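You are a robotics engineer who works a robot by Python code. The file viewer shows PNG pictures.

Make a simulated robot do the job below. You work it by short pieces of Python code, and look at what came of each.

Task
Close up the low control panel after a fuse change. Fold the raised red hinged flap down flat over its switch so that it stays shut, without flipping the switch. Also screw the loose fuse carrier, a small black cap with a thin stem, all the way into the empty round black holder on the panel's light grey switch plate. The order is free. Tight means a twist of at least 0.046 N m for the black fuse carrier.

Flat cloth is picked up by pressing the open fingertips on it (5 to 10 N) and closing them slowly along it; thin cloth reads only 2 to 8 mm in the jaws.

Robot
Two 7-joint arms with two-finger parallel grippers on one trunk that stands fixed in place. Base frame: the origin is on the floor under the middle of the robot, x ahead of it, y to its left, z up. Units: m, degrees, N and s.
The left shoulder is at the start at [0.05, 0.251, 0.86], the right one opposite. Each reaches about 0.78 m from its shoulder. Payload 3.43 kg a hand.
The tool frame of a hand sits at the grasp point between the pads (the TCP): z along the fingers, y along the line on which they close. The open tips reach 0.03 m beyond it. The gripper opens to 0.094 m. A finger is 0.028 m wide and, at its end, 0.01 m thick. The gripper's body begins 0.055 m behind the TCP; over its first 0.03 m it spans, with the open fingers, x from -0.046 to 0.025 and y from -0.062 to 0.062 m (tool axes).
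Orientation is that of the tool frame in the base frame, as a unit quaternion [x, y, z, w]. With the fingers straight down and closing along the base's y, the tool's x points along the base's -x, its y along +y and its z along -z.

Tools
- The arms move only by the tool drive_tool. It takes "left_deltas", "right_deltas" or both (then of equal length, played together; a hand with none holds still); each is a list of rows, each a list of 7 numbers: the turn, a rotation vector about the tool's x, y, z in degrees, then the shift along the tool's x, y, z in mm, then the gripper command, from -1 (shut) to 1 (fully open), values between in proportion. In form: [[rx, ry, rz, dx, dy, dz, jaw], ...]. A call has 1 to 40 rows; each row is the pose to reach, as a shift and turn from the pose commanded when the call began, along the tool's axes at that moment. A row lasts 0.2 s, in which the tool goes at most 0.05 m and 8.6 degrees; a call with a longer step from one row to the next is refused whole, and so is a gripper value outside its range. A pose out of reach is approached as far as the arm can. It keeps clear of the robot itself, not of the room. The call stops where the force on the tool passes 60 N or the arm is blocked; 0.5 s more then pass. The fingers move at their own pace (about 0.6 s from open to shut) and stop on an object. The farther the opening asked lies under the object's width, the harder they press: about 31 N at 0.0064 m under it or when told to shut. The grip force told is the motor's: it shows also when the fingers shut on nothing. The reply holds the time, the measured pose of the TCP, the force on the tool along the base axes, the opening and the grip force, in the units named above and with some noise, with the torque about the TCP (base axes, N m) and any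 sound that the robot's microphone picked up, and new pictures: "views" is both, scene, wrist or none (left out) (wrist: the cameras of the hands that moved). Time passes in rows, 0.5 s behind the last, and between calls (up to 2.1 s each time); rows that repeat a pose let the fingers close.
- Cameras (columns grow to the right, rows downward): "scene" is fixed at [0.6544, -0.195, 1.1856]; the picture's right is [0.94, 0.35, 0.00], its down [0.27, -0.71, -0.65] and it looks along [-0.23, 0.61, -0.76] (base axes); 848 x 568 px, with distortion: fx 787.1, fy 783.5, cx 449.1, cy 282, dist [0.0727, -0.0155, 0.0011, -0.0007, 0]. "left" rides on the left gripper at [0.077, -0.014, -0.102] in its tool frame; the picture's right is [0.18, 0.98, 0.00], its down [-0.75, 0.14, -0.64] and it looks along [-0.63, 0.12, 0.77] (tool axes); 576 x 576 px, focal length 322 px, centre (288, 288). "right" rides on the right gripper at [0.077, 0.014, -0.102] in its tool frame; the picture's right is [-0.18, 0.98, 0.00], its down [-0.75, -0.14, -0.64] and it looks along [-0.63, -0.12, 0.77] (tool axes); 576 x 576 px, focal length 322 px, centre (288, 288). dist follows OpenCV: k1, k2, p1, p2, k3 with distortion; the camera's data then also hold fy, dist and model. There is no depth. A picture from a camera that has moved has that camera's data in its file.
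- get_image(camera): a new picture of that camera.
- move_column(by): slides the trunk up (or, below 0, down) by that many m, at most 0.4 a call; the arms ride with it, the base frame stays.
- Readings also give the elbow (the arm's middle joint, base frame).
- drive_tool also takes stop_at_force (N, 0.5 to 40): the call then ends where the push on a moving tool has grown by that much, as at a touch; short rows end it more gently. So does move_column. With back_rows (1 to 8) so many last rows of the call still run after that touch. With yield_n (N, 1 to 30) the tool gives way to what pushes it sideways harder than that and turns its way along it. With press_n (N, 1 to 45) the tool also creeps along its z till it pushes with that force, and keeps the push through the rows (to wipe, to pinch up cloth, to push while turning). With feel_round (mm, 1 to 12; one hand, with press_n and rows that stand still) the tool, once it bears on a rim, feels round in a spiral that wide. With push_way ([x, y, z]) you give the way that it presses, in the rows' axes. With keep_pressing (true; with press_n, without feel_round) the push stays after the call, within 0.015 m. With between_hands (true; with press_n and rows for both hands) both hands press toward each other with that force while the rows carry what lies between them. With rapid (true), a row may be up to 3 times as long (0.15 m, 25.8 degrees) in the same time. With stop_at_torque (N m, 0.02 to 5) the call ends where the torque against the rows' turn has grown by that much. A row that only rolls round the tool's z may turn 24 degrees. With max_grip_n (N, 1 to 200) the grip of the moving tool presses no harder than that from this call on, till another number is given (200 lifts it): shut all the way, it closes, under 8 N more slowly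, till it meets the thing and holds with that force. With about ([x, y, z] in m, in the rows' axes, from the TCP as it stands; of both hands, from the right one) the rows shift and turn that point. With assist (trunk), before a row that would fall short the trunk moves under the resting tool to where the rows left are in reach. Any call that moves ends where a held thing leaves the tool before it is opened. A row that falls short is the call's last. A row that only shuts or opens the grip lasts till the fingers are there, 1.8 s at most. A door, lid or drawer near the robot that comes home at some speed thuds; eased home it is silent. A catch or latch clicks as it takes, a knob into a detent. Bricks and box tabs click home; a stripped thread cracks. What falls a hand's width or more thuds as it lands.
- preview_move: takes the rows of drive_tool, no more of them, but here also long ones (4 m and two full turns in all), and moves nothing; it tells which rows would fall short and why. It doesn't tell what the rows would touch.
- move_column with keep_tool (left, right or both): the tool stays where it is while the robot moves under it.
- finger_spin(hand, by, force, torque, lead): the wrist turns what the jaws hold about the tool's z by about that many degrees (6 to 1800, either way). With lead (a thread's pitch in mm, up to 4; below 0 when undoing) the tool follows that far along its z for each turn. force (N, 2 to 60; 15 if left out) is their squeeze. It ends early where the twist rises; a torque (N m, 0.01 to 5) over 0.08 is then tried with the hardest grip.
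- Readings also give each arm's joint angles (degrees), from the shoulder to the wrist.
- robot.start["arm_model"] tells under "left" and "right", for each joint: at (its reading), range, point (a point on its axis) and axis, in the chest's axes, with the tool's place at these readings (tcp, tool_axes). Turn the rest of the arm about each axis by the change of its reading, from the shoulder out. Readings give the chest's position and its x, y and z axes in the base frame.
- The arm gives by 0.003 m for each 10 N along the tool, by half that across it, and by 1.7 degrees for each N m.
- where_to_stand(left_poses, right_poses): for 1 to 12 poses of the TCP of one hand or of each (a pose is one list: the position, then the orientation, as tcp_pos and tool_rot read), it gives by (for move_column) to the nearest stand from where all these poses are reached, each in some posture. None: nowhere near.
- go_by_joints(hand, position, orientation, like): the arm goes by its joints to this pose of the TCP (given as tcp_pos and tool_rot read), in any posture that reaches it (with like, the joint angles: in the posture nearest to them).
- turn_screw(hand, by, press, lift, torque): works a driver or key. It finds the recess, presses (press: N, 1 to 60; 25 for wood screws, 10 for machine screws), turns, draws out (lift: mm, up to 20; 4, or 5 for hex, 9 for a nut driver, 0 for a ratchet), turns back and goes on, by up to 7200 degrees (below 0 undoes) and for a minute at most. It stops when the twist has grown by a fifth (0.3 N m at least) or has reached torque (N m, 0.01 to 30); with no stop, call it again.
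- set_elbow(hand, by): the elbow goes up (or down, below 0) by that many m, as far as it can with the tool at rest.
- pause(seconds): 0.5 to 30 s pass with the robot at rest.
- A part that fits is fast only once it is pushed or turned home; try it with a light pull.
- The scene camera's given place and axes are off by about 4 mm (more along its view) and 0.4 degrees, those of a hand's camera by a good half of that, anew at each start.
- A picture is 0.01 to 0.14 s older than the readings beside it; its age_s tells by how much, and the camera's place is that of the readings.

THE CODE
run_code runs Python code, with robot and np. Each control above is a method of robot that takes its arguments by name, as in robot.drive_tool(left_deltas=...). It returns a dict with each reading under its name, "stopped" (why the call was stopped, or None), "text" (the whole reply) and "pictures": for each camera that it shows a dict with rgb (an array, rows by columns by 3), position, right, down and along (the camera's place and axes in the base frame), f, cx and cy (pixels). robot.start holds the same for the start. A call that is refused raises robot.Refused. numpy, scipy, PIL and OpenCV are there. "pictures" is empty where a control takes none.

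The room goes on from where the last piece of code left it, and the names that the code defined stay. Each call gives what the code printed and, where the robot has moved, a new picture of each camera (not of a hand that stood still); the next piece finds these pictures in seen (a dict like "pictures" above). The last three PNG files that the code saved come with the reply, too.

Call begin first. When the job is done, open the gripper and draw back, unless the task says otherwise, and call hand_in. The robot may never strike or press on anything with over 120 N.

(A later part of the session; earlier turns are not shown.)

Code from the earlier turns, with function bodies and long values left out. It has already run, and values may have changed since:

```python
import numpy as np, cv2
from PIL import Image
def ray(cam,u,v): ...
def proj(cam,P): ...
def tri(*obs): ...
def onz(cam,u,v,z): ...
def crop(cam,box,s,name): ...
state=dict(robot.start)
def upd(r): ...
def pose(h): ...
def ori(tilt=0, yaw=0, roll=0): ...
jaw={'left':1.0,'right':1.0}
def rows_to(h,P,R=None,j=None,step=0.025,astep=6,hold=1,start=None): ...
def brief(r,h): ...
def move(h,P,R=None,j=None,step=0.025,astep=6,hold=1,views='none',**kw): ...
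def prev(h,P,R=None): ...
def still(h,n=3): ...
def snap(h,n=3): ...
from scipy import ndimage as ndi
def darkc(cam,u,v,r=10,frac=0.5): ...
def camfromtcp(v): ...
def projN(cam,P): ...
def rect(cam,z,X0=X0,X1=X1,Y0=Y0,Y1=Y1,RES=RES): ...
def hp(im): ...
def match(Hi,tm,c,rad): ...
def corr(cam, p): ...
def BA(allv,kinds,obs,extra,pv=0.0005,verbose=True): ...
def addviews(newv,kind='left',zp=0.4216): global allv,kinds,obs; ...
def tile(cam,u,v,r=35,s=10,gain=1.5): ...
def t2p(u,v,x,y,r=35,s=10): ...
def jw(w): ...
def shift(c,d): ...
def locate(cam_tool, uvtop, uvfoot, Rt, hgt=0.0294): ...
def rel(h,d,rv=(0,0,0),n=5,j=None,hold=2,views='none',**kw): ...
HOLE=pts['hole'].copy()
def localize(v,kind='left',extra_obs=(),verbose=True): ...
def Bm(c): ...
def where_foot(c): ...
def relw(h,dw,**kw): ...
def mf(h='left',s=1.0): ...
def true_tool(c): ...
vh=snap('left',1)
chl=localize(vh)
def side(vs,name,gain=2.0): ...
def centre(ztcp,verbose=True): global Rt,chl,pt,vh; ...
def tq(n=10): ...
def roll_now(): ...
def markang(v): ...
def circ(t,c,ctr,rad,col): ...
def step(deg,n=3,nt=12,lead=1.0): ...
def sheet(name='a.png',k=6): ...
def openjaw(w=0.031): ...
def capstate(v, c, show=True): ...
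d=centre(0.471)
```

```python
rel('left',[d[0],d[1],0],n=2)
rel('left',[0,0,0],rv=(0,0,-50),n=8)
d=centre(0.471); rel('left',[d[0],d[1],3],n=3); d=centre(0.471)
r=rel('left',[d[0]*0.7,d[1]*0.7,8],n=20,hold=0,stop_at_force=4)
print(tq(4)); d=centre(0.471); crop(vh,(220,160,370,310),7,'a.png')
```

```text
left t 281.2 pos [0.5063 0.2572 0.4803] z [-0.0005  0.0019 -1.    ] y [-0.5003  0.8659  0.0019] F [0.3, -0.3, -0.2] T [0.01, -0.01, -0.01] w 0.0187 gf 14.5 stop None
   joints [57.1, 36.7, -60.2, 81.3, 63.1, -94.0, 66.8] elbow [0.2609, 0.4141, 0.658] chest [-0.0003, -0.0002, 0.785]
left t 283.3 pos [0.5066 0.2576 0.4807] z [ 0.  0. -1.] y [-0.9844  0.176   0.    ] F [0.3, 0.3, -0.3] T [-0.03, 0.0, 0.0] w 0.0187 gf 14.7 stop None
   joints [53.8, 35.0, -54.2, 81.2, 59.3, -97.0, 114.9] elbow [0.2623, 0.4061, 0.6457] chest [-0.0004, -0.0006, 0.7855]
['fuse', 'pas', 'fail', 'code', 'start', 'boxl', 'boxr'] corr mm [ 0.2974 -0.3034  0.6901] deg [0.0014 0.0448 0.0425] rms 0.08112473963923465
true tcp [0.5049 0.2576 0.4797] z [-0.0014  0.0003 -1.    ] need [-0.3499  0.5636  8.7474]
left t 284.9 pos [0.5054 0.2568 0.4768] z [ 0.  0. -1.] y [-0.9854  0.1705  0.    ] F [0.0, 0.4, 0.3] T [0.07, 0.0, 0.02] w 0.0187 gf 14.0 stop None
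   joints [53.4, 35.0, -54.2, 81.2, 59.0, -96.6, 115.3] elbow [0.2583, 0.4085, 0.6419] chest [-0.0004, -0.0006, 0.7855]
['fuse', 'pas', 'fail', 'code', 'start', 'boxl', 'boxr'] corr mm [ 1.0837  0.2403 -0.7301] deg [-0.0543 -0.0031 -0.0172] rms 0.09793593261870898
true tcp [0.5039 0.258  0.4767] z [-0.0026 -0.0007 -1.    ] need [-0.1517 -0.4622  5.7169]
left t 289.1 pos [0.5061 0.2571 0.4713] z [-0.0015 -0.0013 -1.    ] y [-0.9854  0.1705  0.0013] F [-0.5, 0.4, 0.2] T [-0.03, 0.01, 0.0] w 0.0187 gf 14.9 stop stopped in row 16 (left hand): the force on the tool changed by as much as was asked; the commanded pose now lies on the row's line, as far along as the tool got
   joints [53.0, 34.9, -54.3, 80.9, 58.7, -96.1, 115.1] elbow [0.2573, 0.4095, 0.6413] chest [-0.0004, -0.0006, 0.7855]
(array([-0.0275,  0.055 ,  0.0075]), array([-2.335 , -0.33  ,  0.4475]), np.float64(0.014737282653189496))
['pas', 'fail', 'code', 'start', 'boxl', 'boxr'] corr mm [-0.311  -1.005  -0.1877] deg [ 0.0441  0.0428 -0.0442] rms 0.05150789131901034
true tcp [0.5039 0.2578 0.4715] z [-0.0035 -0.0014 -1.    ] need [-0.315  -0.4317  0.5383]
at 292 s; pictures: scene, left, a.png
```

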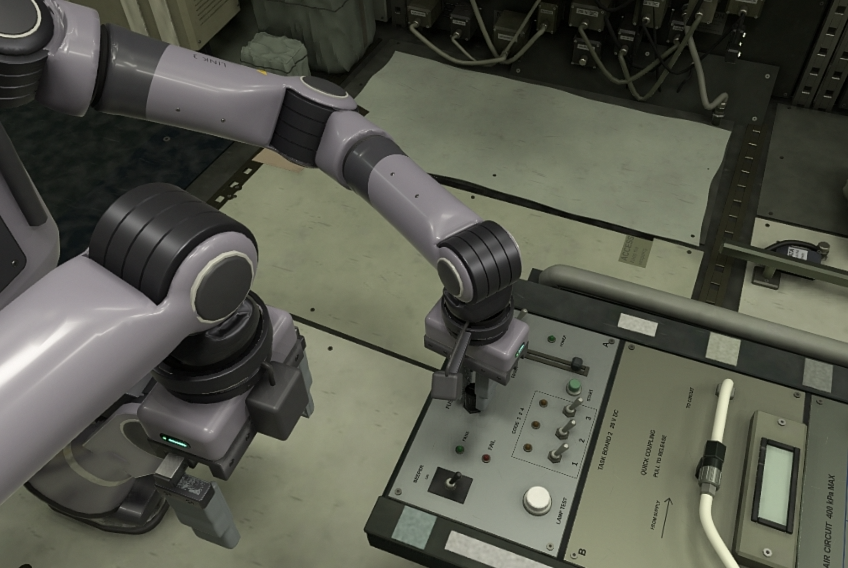

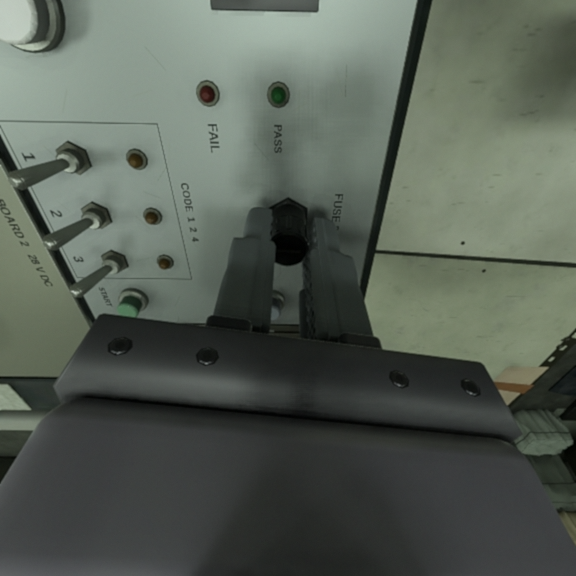

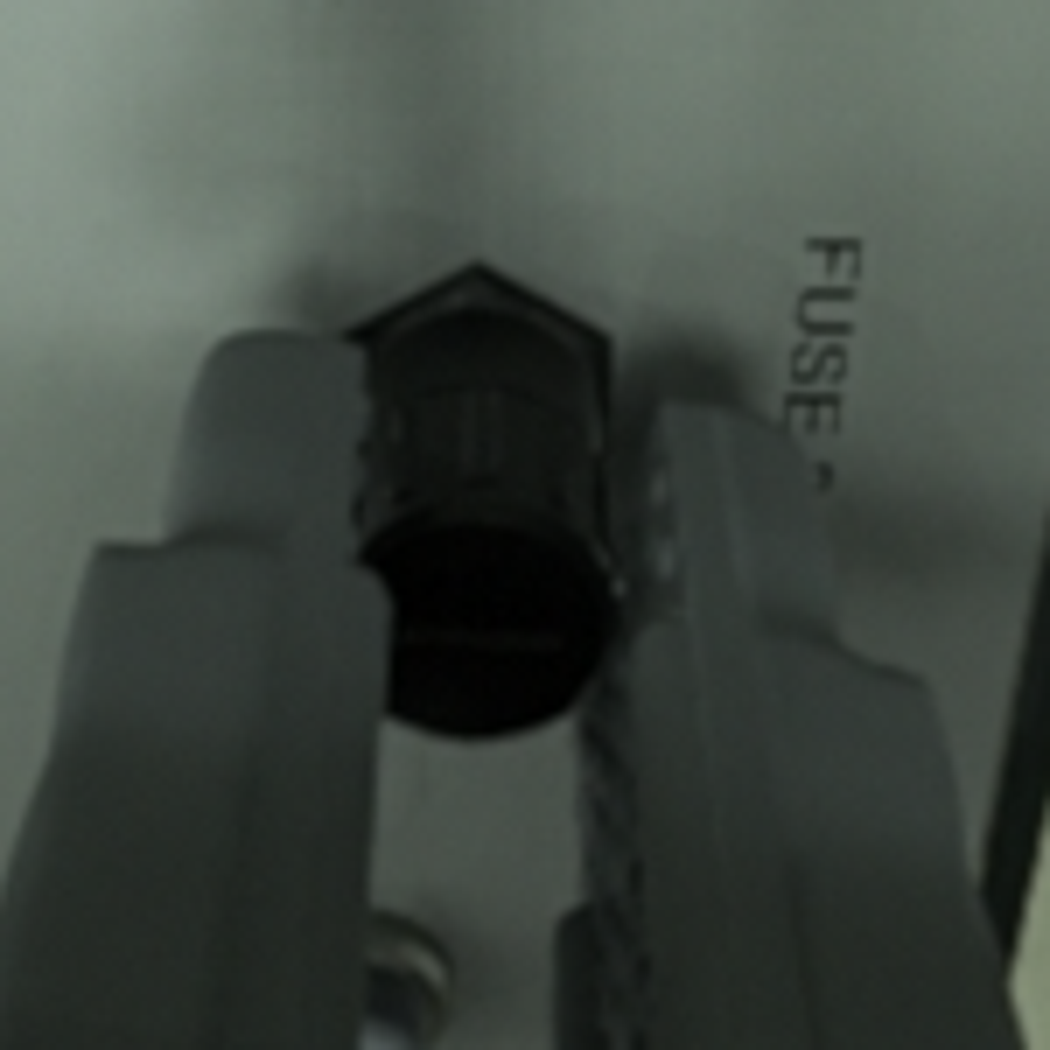

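```python
tiles=[]
r0=roll_now(); print('start roll',r0)
for k in range(4):
    if step(14,n=4,nt=6,lead=2.2)>0.05: break
for k in range(14):
    if step(4,nt=10,lead=2.2)>0.07: break
print('turned',roll_now()-r0)
sheet()
```

```text
start roll -80.34476994185427
roll -66.4 Tz -0.010 +-0.009 Txy [-0.0033  0.0067] F [-0.1     0.09   -0.2067] w 0.0187 gf 15.0 []
roll -52.0 Tz -0.002 +-0.004 Txy [-0.0167  0.01  ] F [ 0.1267 -0.0133 -0.0717] w 0.0187 gf 15.1 []
roll -38.2 Tz -0.010 +-0.008 Txy [0.0083 0.0017] F [ 0.115  -0.1783  0.05  ] w 0.0187 gf 14.9 []
roll -24.3 Tz -0.027 +-0.010 Txy [0.0067 0.015 ] F [-0.13    0.2367 -0.14  ] w 0.0187 gf 15.1 []
roll -20.3 Tz 0.001 +-0.006 Txy [0.006 0.002] F [ 0.065  0.062 -0.002] w 0.0187 gf 14.5 []
roll -16.4 Tz 0.013 +-0.003 Txy [-0.004  0.002] F [-0.114  0.104 -0.008] w 0.0187 gf 15.0 []
roll -12.2 Tz 0.002 +-0.006 Txy [0.011 0.014] F [-0.189  0.275  0.05 ] w 0.0187 gf 15.1 []
roll -8.1 Tz 0.020 +-0.006 Txy [0.003 0.006] F [-0.051  0.15  -0.046] w 0.0187 gf 14.6 []
roll -4.1 Tz 0.011 +-0.007 Txy [-0.01   0.007] F [ 0.009  0.118 -0.192] w 0.0187 gf 14.9 []
roll -0.3 Tz 0.010 +-0.004 Txy [0.011 0.003] F [-0.034  0.13   0.016] w 0.0187 gf 14.4 []
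roll 3.6 Tz 0.022 +-0.007 Txy [-0.    -0.007] F [ 0.014 -0.07   0.119] w 0.0187 gf 15.4 []
roll 7.9 Tz 0.036 +-0.006 Txy [-0.002  0.003] F [ 0.118 -0.09   0.053] w 0.0187 gf 15.3 []
roll 11.7 Tz 0.125 +-0.005 Txy [-0.001 -0.006] F [-0.139 -0.082  0.034] w 0.0187 gf 14.5 []
turned 92.05096416279055
at 368 s; pictures: scene, left, a.png
```

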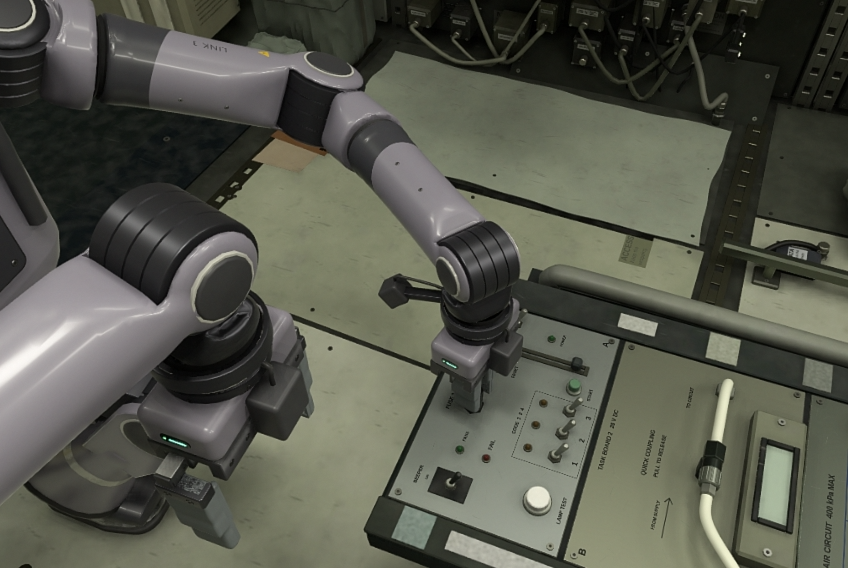

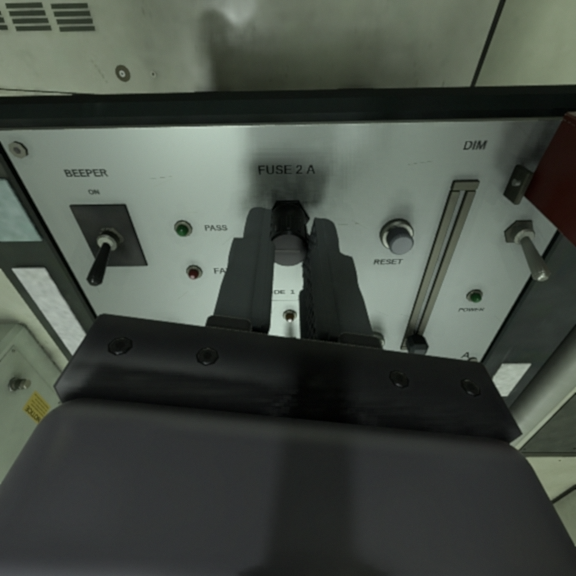

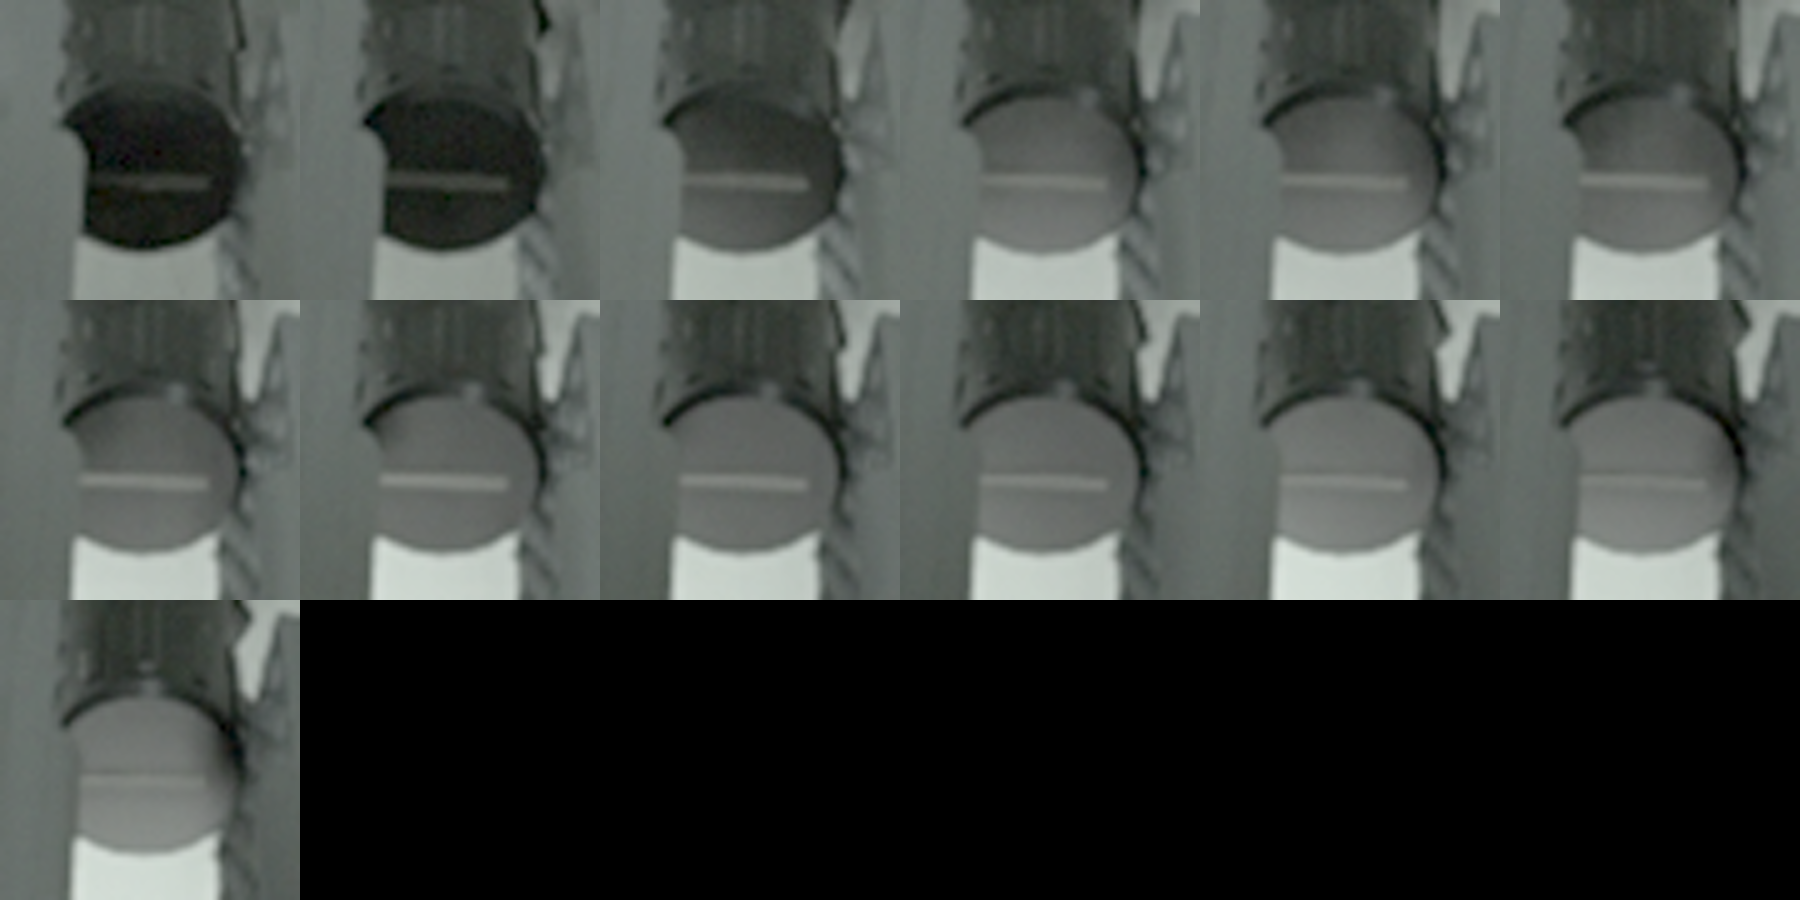

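```python
z0=state['left_tcp_pos'][2]
r=rel('left',[0,0,-4],n=12,hold=0,stop_at_force=4)
print(tq(6)); centre(0.471); capstate(vh,chl)
openjaw(0.032)
centre(0.471); capstate(vh,chl)
relw('left',[0,0,50],n=5)
centre(0.471); capstate(vh,chl)
```

```text
left t 370.1 pos [0.5061 0.2572 0.4708] z [ 0.0002  0.002  -1.    ] y [0.2029 0.9792 0.002 ] F [-0.8, 1.1, -0.3] T [-0.01, 0.01, 0.11] w 0.0187 gf 15.0 stop stopped in row 7 (left hand): the force on the tool changed by as much as was asked; the commanded pose now lies on the row's line, as far along as the tool got
   joints [58.9, 37.7, -64.8, 80.8, 65.4, -90.8, 25.8] elbow [0.2663, 0.4193, 0.6655] chest [-0.0006, -0.0012, 0.7848]
(array([-0.0017,  0.    ,  0.0833]), array([-0.2833, -0.15  , -0.02  ]), np.float64(0.009622504486493764))
['fuse', 'beeper', 'dim', 'pas', 'reset', 'power'] corr mm [-0.8447 -0.0707 -0.2493] deg [-0.0079  0.0311 -0.1132] rms 0.04166124495636845
true tcp [0.5041 0.2588 0.4711] z [ 0.0004 -0.0006 -1.    ] need [-0.4296 -0.6543  0.1289]
mark cw angle 3.0  top 24.44 mm  side off 0.02 mm
['fuse', 'beeper', 'dim', 'power'] corr mm [-0.7884 -0.0754 -0.2552] deg [-0.0084  0.0217 -0.1224] rms 0.036378799049810506
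true tcp [0.5041 0.2588 0.4711] z [ 0.0006 -0.0008 -1.    ] need [-0.4308 -0.6874  0.1397]
mark cw angle 179.4  top 24.89 mm  side off 0.37 mm
left t 376.9 pos [0.5049 0.2584 0.5213] z [ 0.  0. -1.] y [0.2048 0.9788 0.    ] F [0.4, 0.8, -0.5] T [-0.01, -0.01, -0.02] w 0.0326 gf 0.0 stop None
   joints [62.9, 38.8, -62.3, 84.2, 68.1, -97.2, 27.2] elbow [0.2721, 0.4227, 0.6851] chest [-0.0006, -0.0012, 0.7847]
['fuse', 'beeper', 'dim', 'pas', 'reset', 'code', 'power'] corr mm [-1.3917  0.0825 -0.2809] deg [-0.0648 -0.0368  0.0354] rms 0.07264644229191751
true tcp [0.5045 0.259  0.5208] z [-0.0013 -0.     -1.    ] need [-0.139  -0.9438 49.8178]
mark cw angle 2.9  top 17.11 mm  side off 0.10 mm
at 377 s; pictures: scene, left
```

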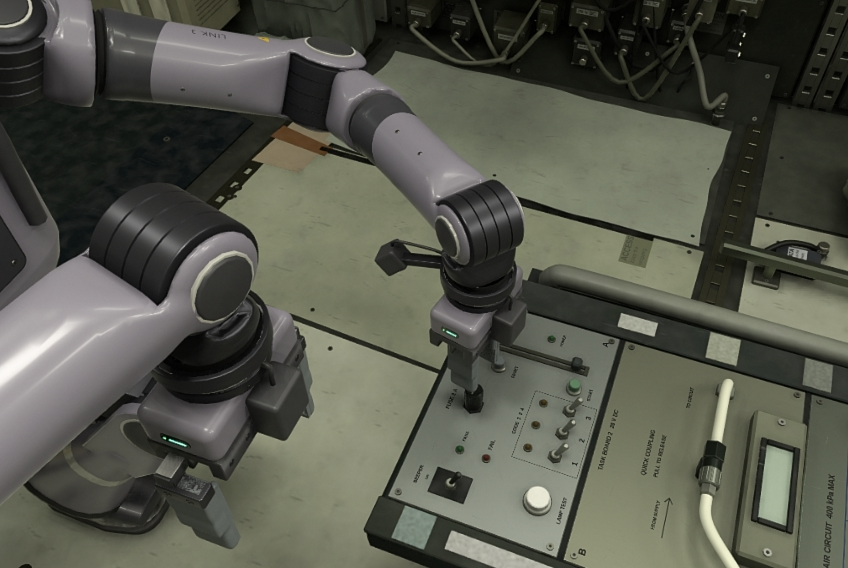

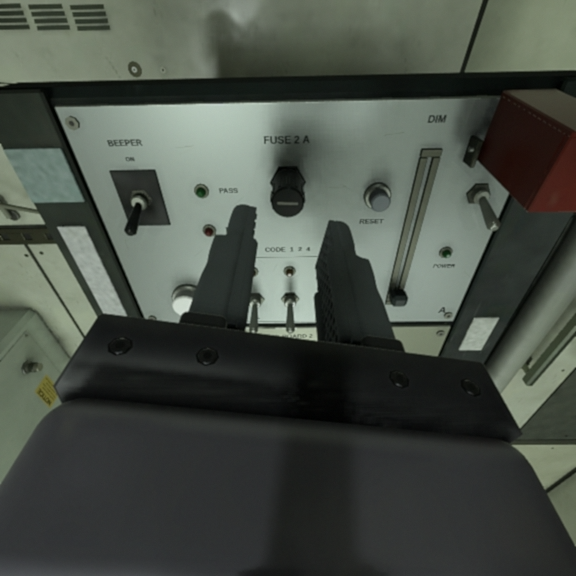

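```python
fv=[]
move('left',[0.49,0.33,0.55],ori(0,0,-90),astep=8,j=1.0)
move('left',[0.49,0.37,0.54],ori(20,90,0),hold=2); fv.append(snap('left',1))
move('left',[0.49,0.385,0.55],ori(0,0,-45),astep=8,hold=2); fv.append(snap('left',1))
move('left',[0.48,0.385,0.55],ori(0,0,0),astep=8,hold=2); fv.append(snap('left',1))
fc=[localize(v) for v in fv]
Image.fromarray(np.hstack([cv2.resize(v['rgb'][40:300,170:430],None,fx=3,fy=3,interpolation=cv2.INTER_CUBIC) for v in fv])).save('a.png')
```

```text
left t 380.4 pos [0.4891 0.3286 0.5507] z [-0.0057 -0.     -1.    ] y [-1.     -0.0057  0.0057] F [1.0, -0.4, -0.4] T [-0.03, -0.01, 0.02] w 0.0936 gf 0.0 stop None
   joints [56.6, 46.0, -47.8, 87.8, 66.2, -104.8, 120.5] elbow [0.238, 0.4549, 0.6737] chest [0.0003, -0.0001, 0.7839]
left t 381.9 pos [0.4915 0.3698 0.5404] z [ 0.0066  0.3453 -0.9385] y [-1.      0.0066 -0.0046] F [-0.5, 0.1, 0.5] T [0.02, 0.01, -0.02] w 0.0936 gf 0.1 stop None
   joints [60.2, 46.1, -58.5, 88.1, 51.8, -108.6, 120.5] elbow [0.245, 0.4546, 0.6882] chest [0.0008, -0.0, 0.7856]
left t 384.3 pos [0.4901 0.3851 0.5493] z [-0.0011 -0.0026 -1.    ] y [-0.7075  0.7068 -0.0011] F [0.4, -0.2, 0.5] T [-0.02, -0.03, 0.01] w 0.0936 gf 0.1 stop None
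   joints [59.4, 53.3, -52.8, 83.9, 71.0, -99.3, 68.1] elbow [0.2208, 0.4818, 0.6994] chest [0.0008, -0.0, 0.7856]
left t 386.4 pos [0.479  0.3867 0.5504] z [ 0.002 -0.002 -1.   ] y [ 0.004  1.    -0.002] F [0.9, -0.3, 0.0] T [-0.03, 0.01, 0.01] w 0.0936 gf 0.1 stop None
   joints [61.3, 56.4, -56.9, 87.1, 74.0, -97.4, 24.9] elbow [0.2123, 0.491, 0.7071] chest [-0.0004, -0.0002, 0.7851]
['dim', 'power'] corr mm [-0.8393 -0.4045  0.0191] deg [ 0.0167 -0.033  -0.0175] rms 0.0115225312474715
['dim', 'reset', 'code', 'start', 'boxr'] corr mm [-1.1808  0.099   0.5001] deg [ 0.0386 -0.0227  0.0192] rms 0.07443014374369318
['fuse', 'dim', 'pas', 'fail', 'power', 'lamp', 'boxl'] corr mm [-0.2348  0.1463  0.2818] deg [ 0.0389  0.0592 -0.0716] rms 0.0869515150557808
at 387 s; pictures: scene, left
```

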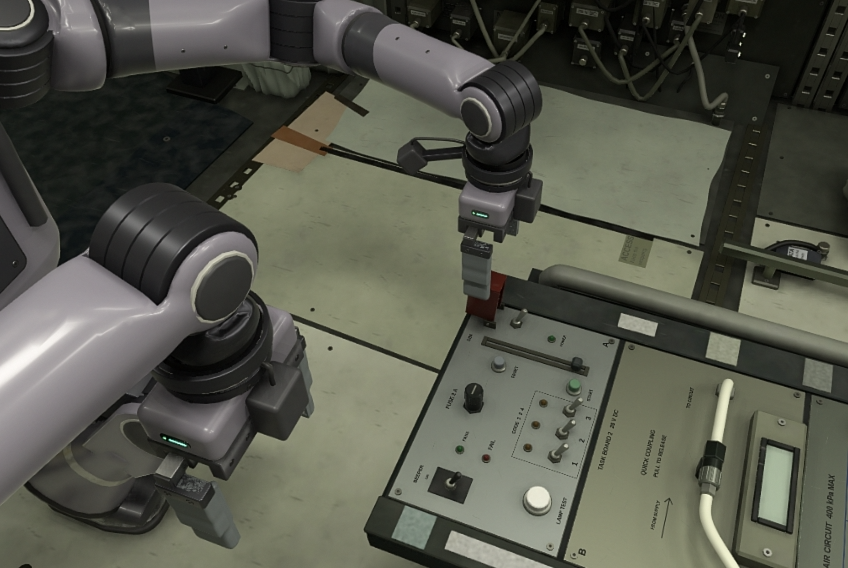

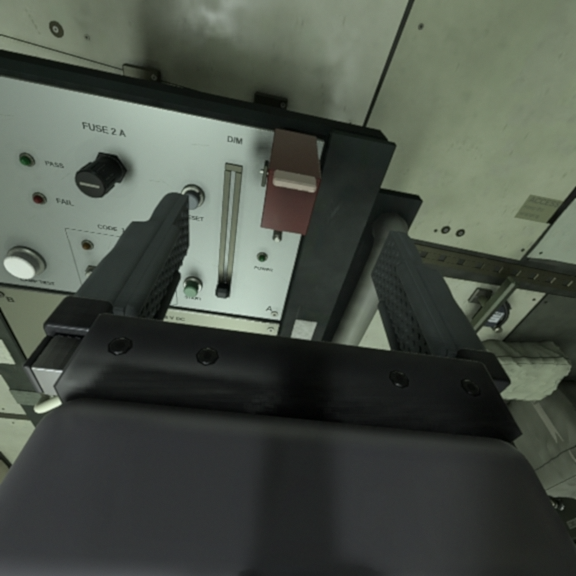

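```python
ctr=[projN(c,[0.485,0.388,0.452]) for c in fc]; print(ctr)
ctr=[(int(a),int(b)) for a,b in ctr]
Image.fromarray(tile(fv[0],*ctr[0],r=90,s=6,gain=1.6)).save('f0.png')
Image.fromarray(tile(fv[1],*ctr[1],r=90,s=6,gain=1.6)).save('f1.png')
Image.fromarray(tile(fv[2],*ctr[2],r=90,s=6,gain=1.6)).save('f2.png')
```

```text
[array([302.9129, 167.5929]), array([296.1371, 182.7624]), array([289.7696, 190.5615])]
at 387 s; pictures: f0.png, f1.png, f2.png
```

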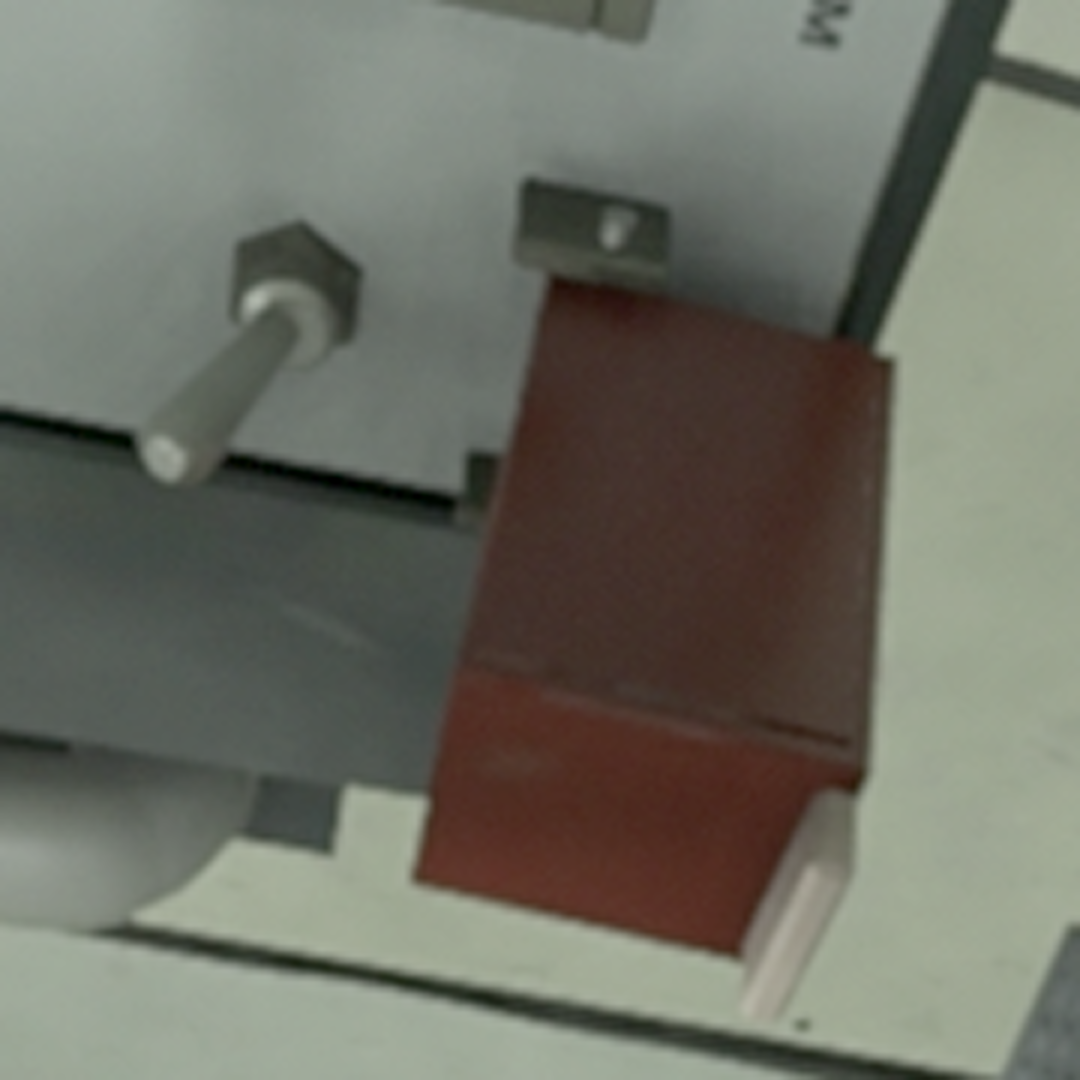

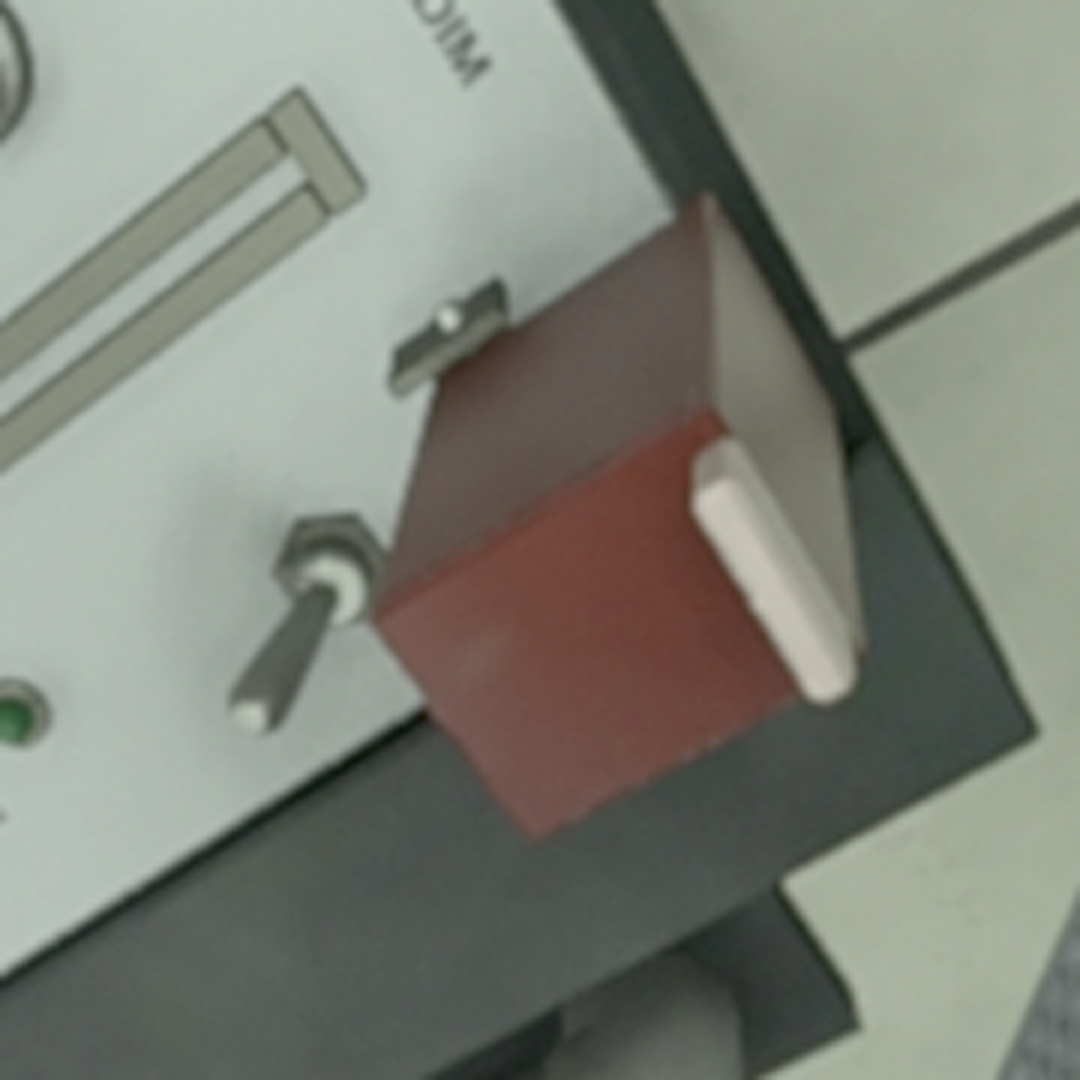

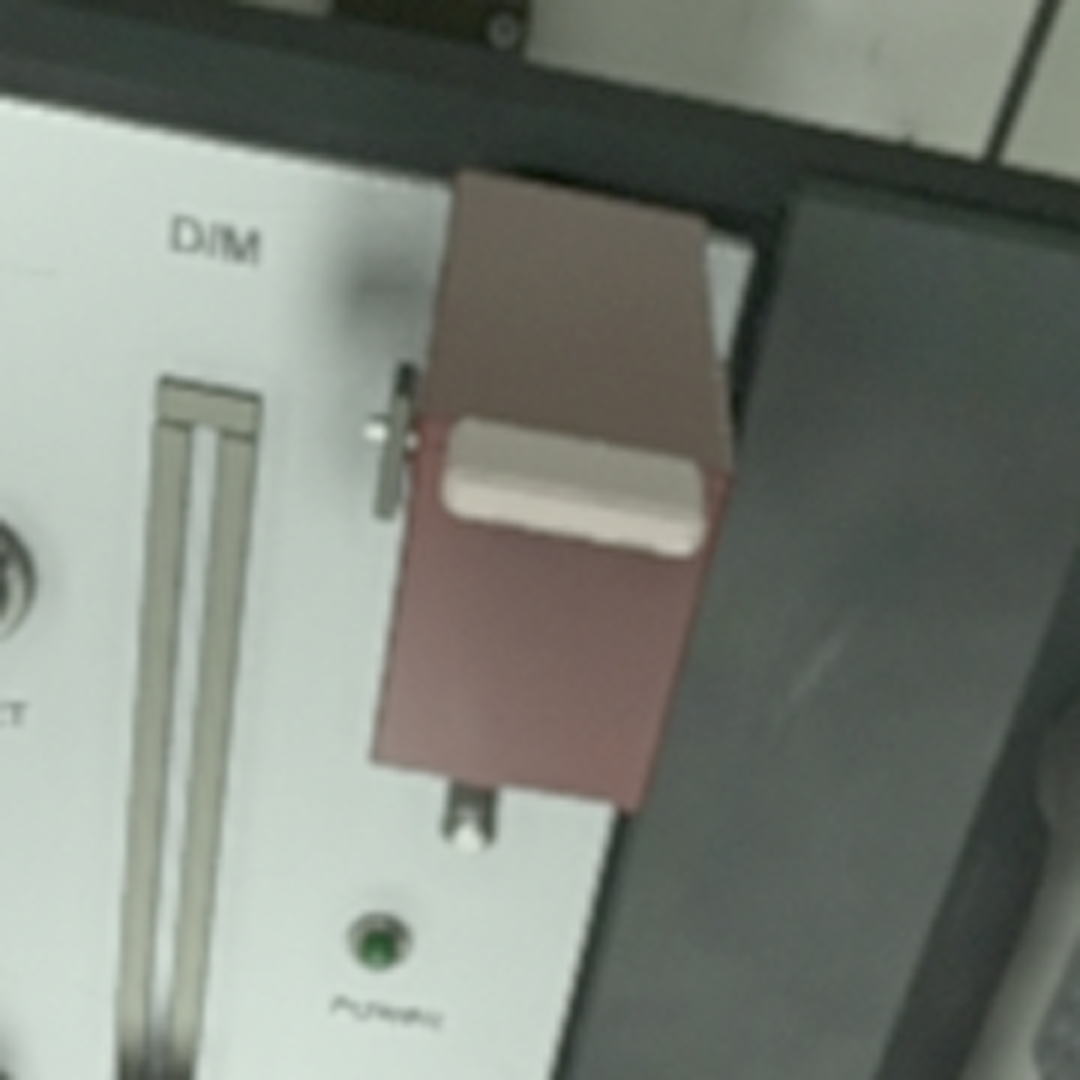

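```python
def P3(a,b,c):
    ob=[(fc[i],*t2p(*ctr[i],*p,r=90,s=6)) for i,p in enumerate((a,b,c)) if p is not None]
    return tri(*ob)
F=dict(back_low_near=P3((892,360),(708,192),(460,170)),back_top_near=P3((865,775),(712,408),(420,415)),
 front_top_near=P3((462,665),(372,618),(372,760)),front_top_far=P3((414,880),(537,840),(637,812)),
 back_top_far=P3(None,(865,650),(733,475)),pin=P3((618,218),(447,312),(370,432)),
 tip=P3((165,457),(250,714),(468,835)),lip_near=P3((822,870),(712,490),(452,495)),lip_far=P3((760,1012),(828,690),(698,535)),
 front_low_near=P3((548,280),(440,378),None))
for k,v in F.items(): print(k,v)
```

```text
back_low_near (array([0.4533, 0.3723, 0.4337]), [array([ 0.6, -0.6]), array([0.2, 0.8]), array([-0.2,  0.2])])
back_top_near (array([0.4585, 0.3719, 0.493 ]), [array([ 0.5, -0.1]), array([-0.3,  0.1]), array([0.3, 0.2])])
front_top_near (array([0.4941, 0.372 , 0.489 ]), [array([-0.4,  0.4]), array([-0.2, -0.1]), array([-0.1, -0.5])])
front_top_far (array([0.4942, 0.3991, 0.4897]), [array([-0.5,  0.9]), array([-0.8, -0.5]), array([ 0.3, -0.9])])
back_top_far (array([0.4581, 0.3991, 0.4924]), [array([-0.3,  1.1]), array([-0.5, -1.1])])
pin (array([0.4838, 0.3665, 0.4304]), [array([-0.4,  0.6]), array([-0.5, -0.3]), array([ 0.1, -0.5])])
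tip (array([0.5237, 0.3855, 0.4523]), [array([ 0.3, -0.4]), array([0.3, 0. ]), array([0. , 0.5])])
lip_near (array([0.4612, 0.3752, 0.5013]), [array([ 0.6, -0.3]), array([-0.5,  1. ]), array([-0.1, -0.4])])
lip_far (array([0.461 , 0.3961, 0.5008]), [array([-0.8,  0.2]), array([ 0.6, -0.2]), array([-0.5, -0.4])])
front_low_near (array([0.4887, 0.3723, 0.4319]), [array([ 1. , -0.6]), array([-0.3,  1. ])])
at 387 s; pictures: none, as the robot has not moved
```

```python
HG=np.array([0.4838,0.3855,0.4304])
def flap_pt(th,u,w):
    t=np.radians(th); return HG+u*np.array([np.cos(t),0,np.sin(t)])+w*np.array([-np.sin(t),0,np.cos(t)])
EDGE=np.array([0.012,0,-0.030])  # front lower edge of the fingertips from the TCP (base axes, upright tool)
def tcp_for(th,u=0.049,w=0.0306): return flap_pt(th,u,w)-EDGE
P0=tcp_for(85)+[-0.010,0,0]
print(P0,tcp_for(45),tcp_for(0))
move('left',[P0[0],P0[1],0.555],ori(0),j=-1,hold=5)
move('left',P0,ori(0),step=0.008,stop_at_force=4,hold=2)
vh=snap('left',1); chl=localize(vh); pt,Rt=true_tool(chl); print(pt,pt-P0)
```

```text
[0.4356 0.3855 0.5119] [0.4848 0.3855 0.5167] [0.5208 0.3855 0.491 ]
left t 388.8 pos [0.436  0.3832 0.5551] z [-0.006  0.    -1.   ] y [0. 1. 0.] F [-0.2, -0.3, 0.1] T [-0.01, -0.03, -0.02] w 0.0538 gf 0.1 stop None
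   joints [57.3, 63.7, -55.1, 98.7, 77.2, -97.1, 30.0] elbow [0.1794, 0.5135, 0.7162] chest [-0.0004, -0.0002, 0.7851]
left t 391.2 pos [0.4349 0.3864 0.512 ] z [ 0.  0. -1.] y [0. 1. 0.] F [-0.6, -0.2, -0.4] T [0.01, -0.01, -0.02] w 0.0 gf 24.2 stop None
   joints [52.5, 63.3, -56.7, 97.2, 74.1, -90.9, 29.0] elbow [0.1752, 0.5095, 0.7032] chest [-0.0004, -0.0002, 0.7851]
['fuse', 'dim', 'pas', 'fail', 'reset', 'code', 'boxl', 'boxr'] corr mm [0.058  0.1547 1.8377] deg [0.0153 0.0068 0.0222] rms 0.10142847448718147
[0.4356 0.3868 0.5112] [-0.      0.0013 -0.0007]
at 392 s; pictures: scene, left
```

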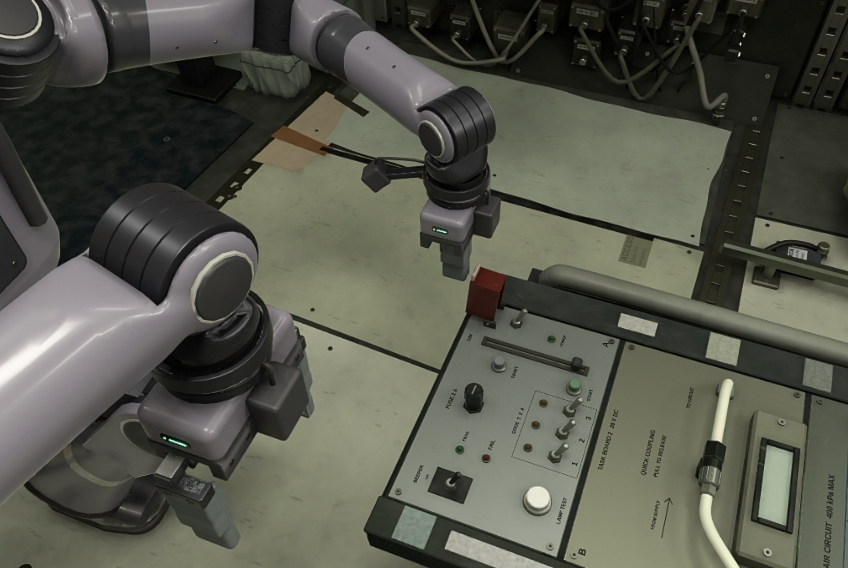

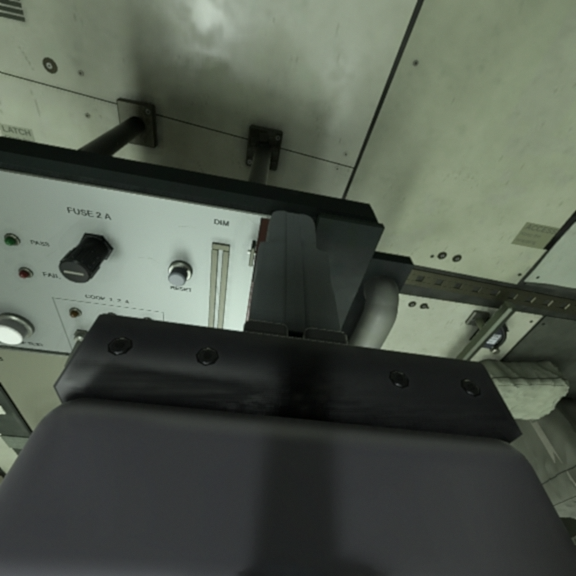

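```python
def path(P_list,start,**kw):
    R=pose('left')[1]
    rows=[[0,0,0]+[float(x) for x in R.inv().apply(np.array(P)-start)*1000]+[-1] for P in P_list]
    r=upd(robot.drive_tool(left_deltas=rows,views='none',**kw)); brief(r,'left')
    print([l for l in r['text'].split('\n') if not l.startswith(('left','right','t:','trunk','chest'))]); return r
Pl=[pt+(tcp_for(85)-pt)*k/4 for k in (1,2,3,4)]+[tcp_for(t) for t in np.arange(82.5,44,-2.5)]
r=path(Pl,pt,stop_at_force=10); mf()
S=robot.get_image(camera='scene')['pictures']['scene']; crop(S,(440,230,580,370),7,'a.png')
```

```text
left t 396.1 pos [0.4855 0.3852 0.5168] z [-0.002  0.    -1.   ] y [0. 1. 0.] F [0.0, -0.2, 0.1] T [0.02, 0.0, 0.02] w 0.0 gf 23.9 stop None
   joints [58.0, 54.4, -57.1, 83.9, 71.5, -93.8, 23.7] elbow [0.213, 0.4827, 0.6937] chest [-0.0004, -0.0002, 0.7851]
[]
  F [-0.08, 0.14, 0.2] pos [0.4854, 0.3851, 0.5167] T [0.02, 0.04, 0.0]
at 397 s; pictures: scene, left, a.png
```

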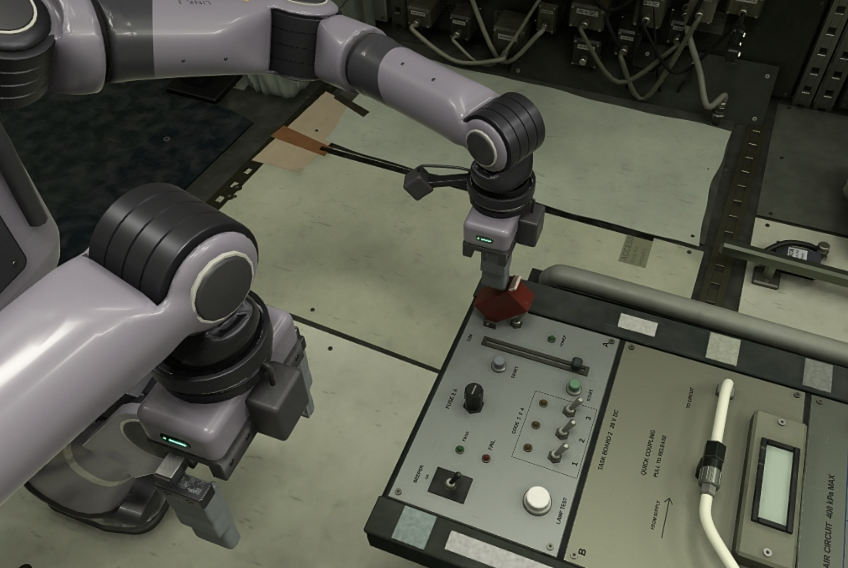

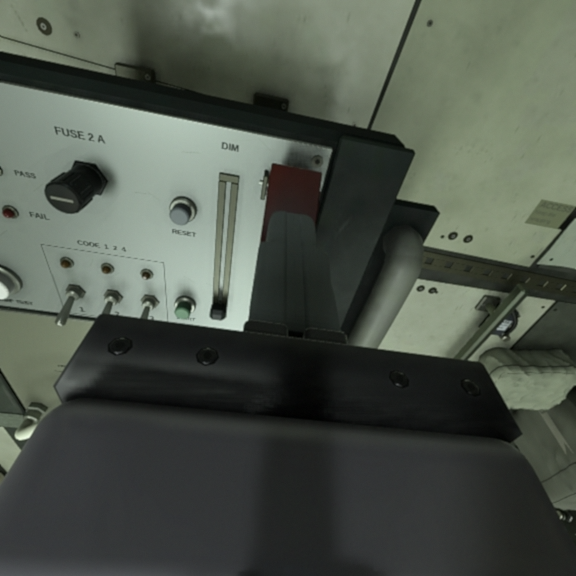

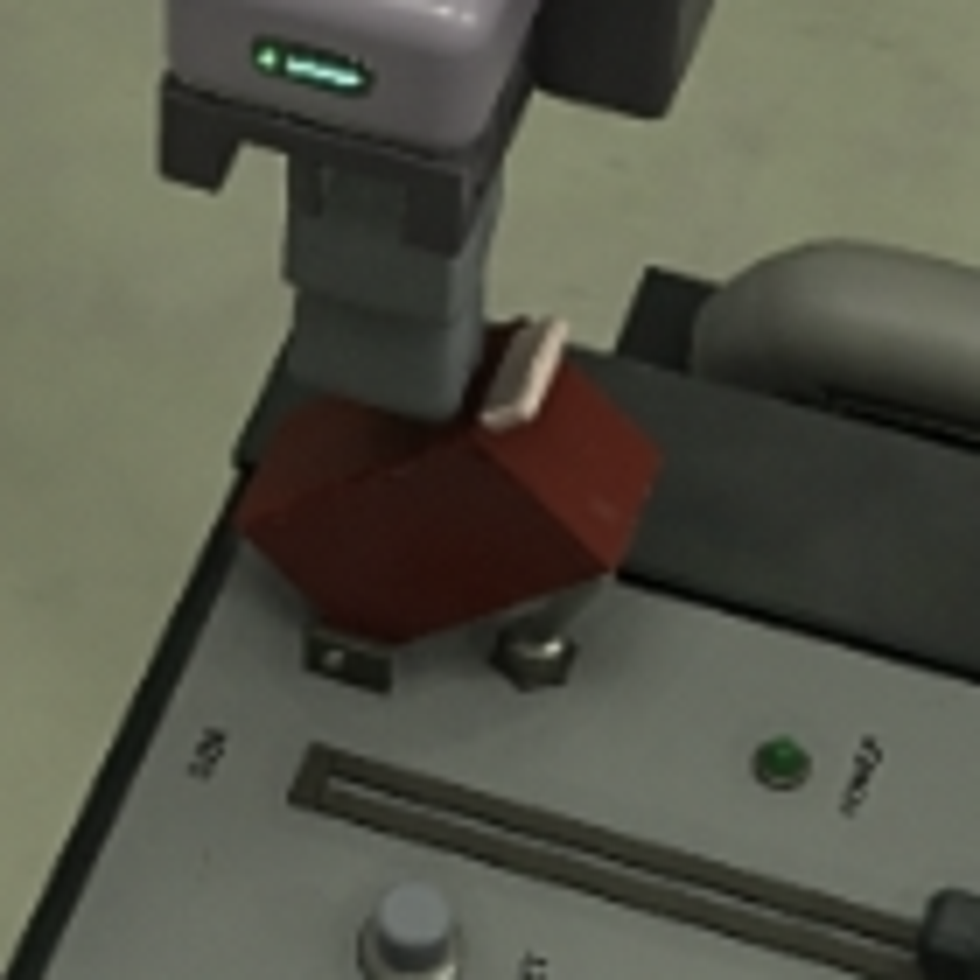

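```python
Pl=[tcp_for(t) for t in np.arange(42.5,9,-2.5)]
r=path(Pl,tcp_for(45),stop_at_force=6); mf()
S=robot.get_image(camera='scene')['pictures']['scene']; crop(S,(440,230,580,370),7,'a.png')
if r['stopped'] is None:
    Pl=[tcp_for(t) for t in np.arange(9,-0.1,-1)]+[tcp_for(0)-[0,0,0.0007*k] for k in range(1,9)]
    r=path(Pl,tcp_for(10),stop_at_force=5); mf()
    S=robot.get_image(camera='scene')['pictures']['scene']; crop(S,(440,230,580,370),7,'b.png')
```

```text
left t 400.2 pos [0.5153 0.385  0.5003] z [-0.002  0.    -1.   ] y [0. 1. 0.] F [-0.5, -0.6, 0.4] T [-0.02, 0.01, 0.01] w 0.0 gf 23.9 stop None
   joints [59.7, 48.3, -58.2, 73.4, 68.9, -92.0, 19.2] elbow [0.2388, 0.4582, 0.6881] chest [-0.0004, -0.0002, 0.7851]
['heard: click']
  F [-0.01, 0.09, -0.03] pos [0.5152, 0.385, 0.5004] T [-0.02, 0.04, -0.01]
left t 405.0 pos [0.5212 0.3848 0.4903] z [ 0.  0. -1.] y [0. 1. 0.] F [-1.7, -0.2, 4.4] T [0.02, 0.0, 0.0] w 0.0 gf 24.4 stop None
   joints [59.4, 46.7, -58.5, 70.4, 68.1, -90.6, 17.9] elbow [0.2407, 0.4538, 0.6822] chest [-0.0006, -0.0003, 0.7852]
[]
  F [-1.03, 0.16, 3.92] pos [0.5212, 0.3848, 0.4903] T [0.0, 0.04, 0.0]
at 406 s; pictures: scene, left, a.png, b.png
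```

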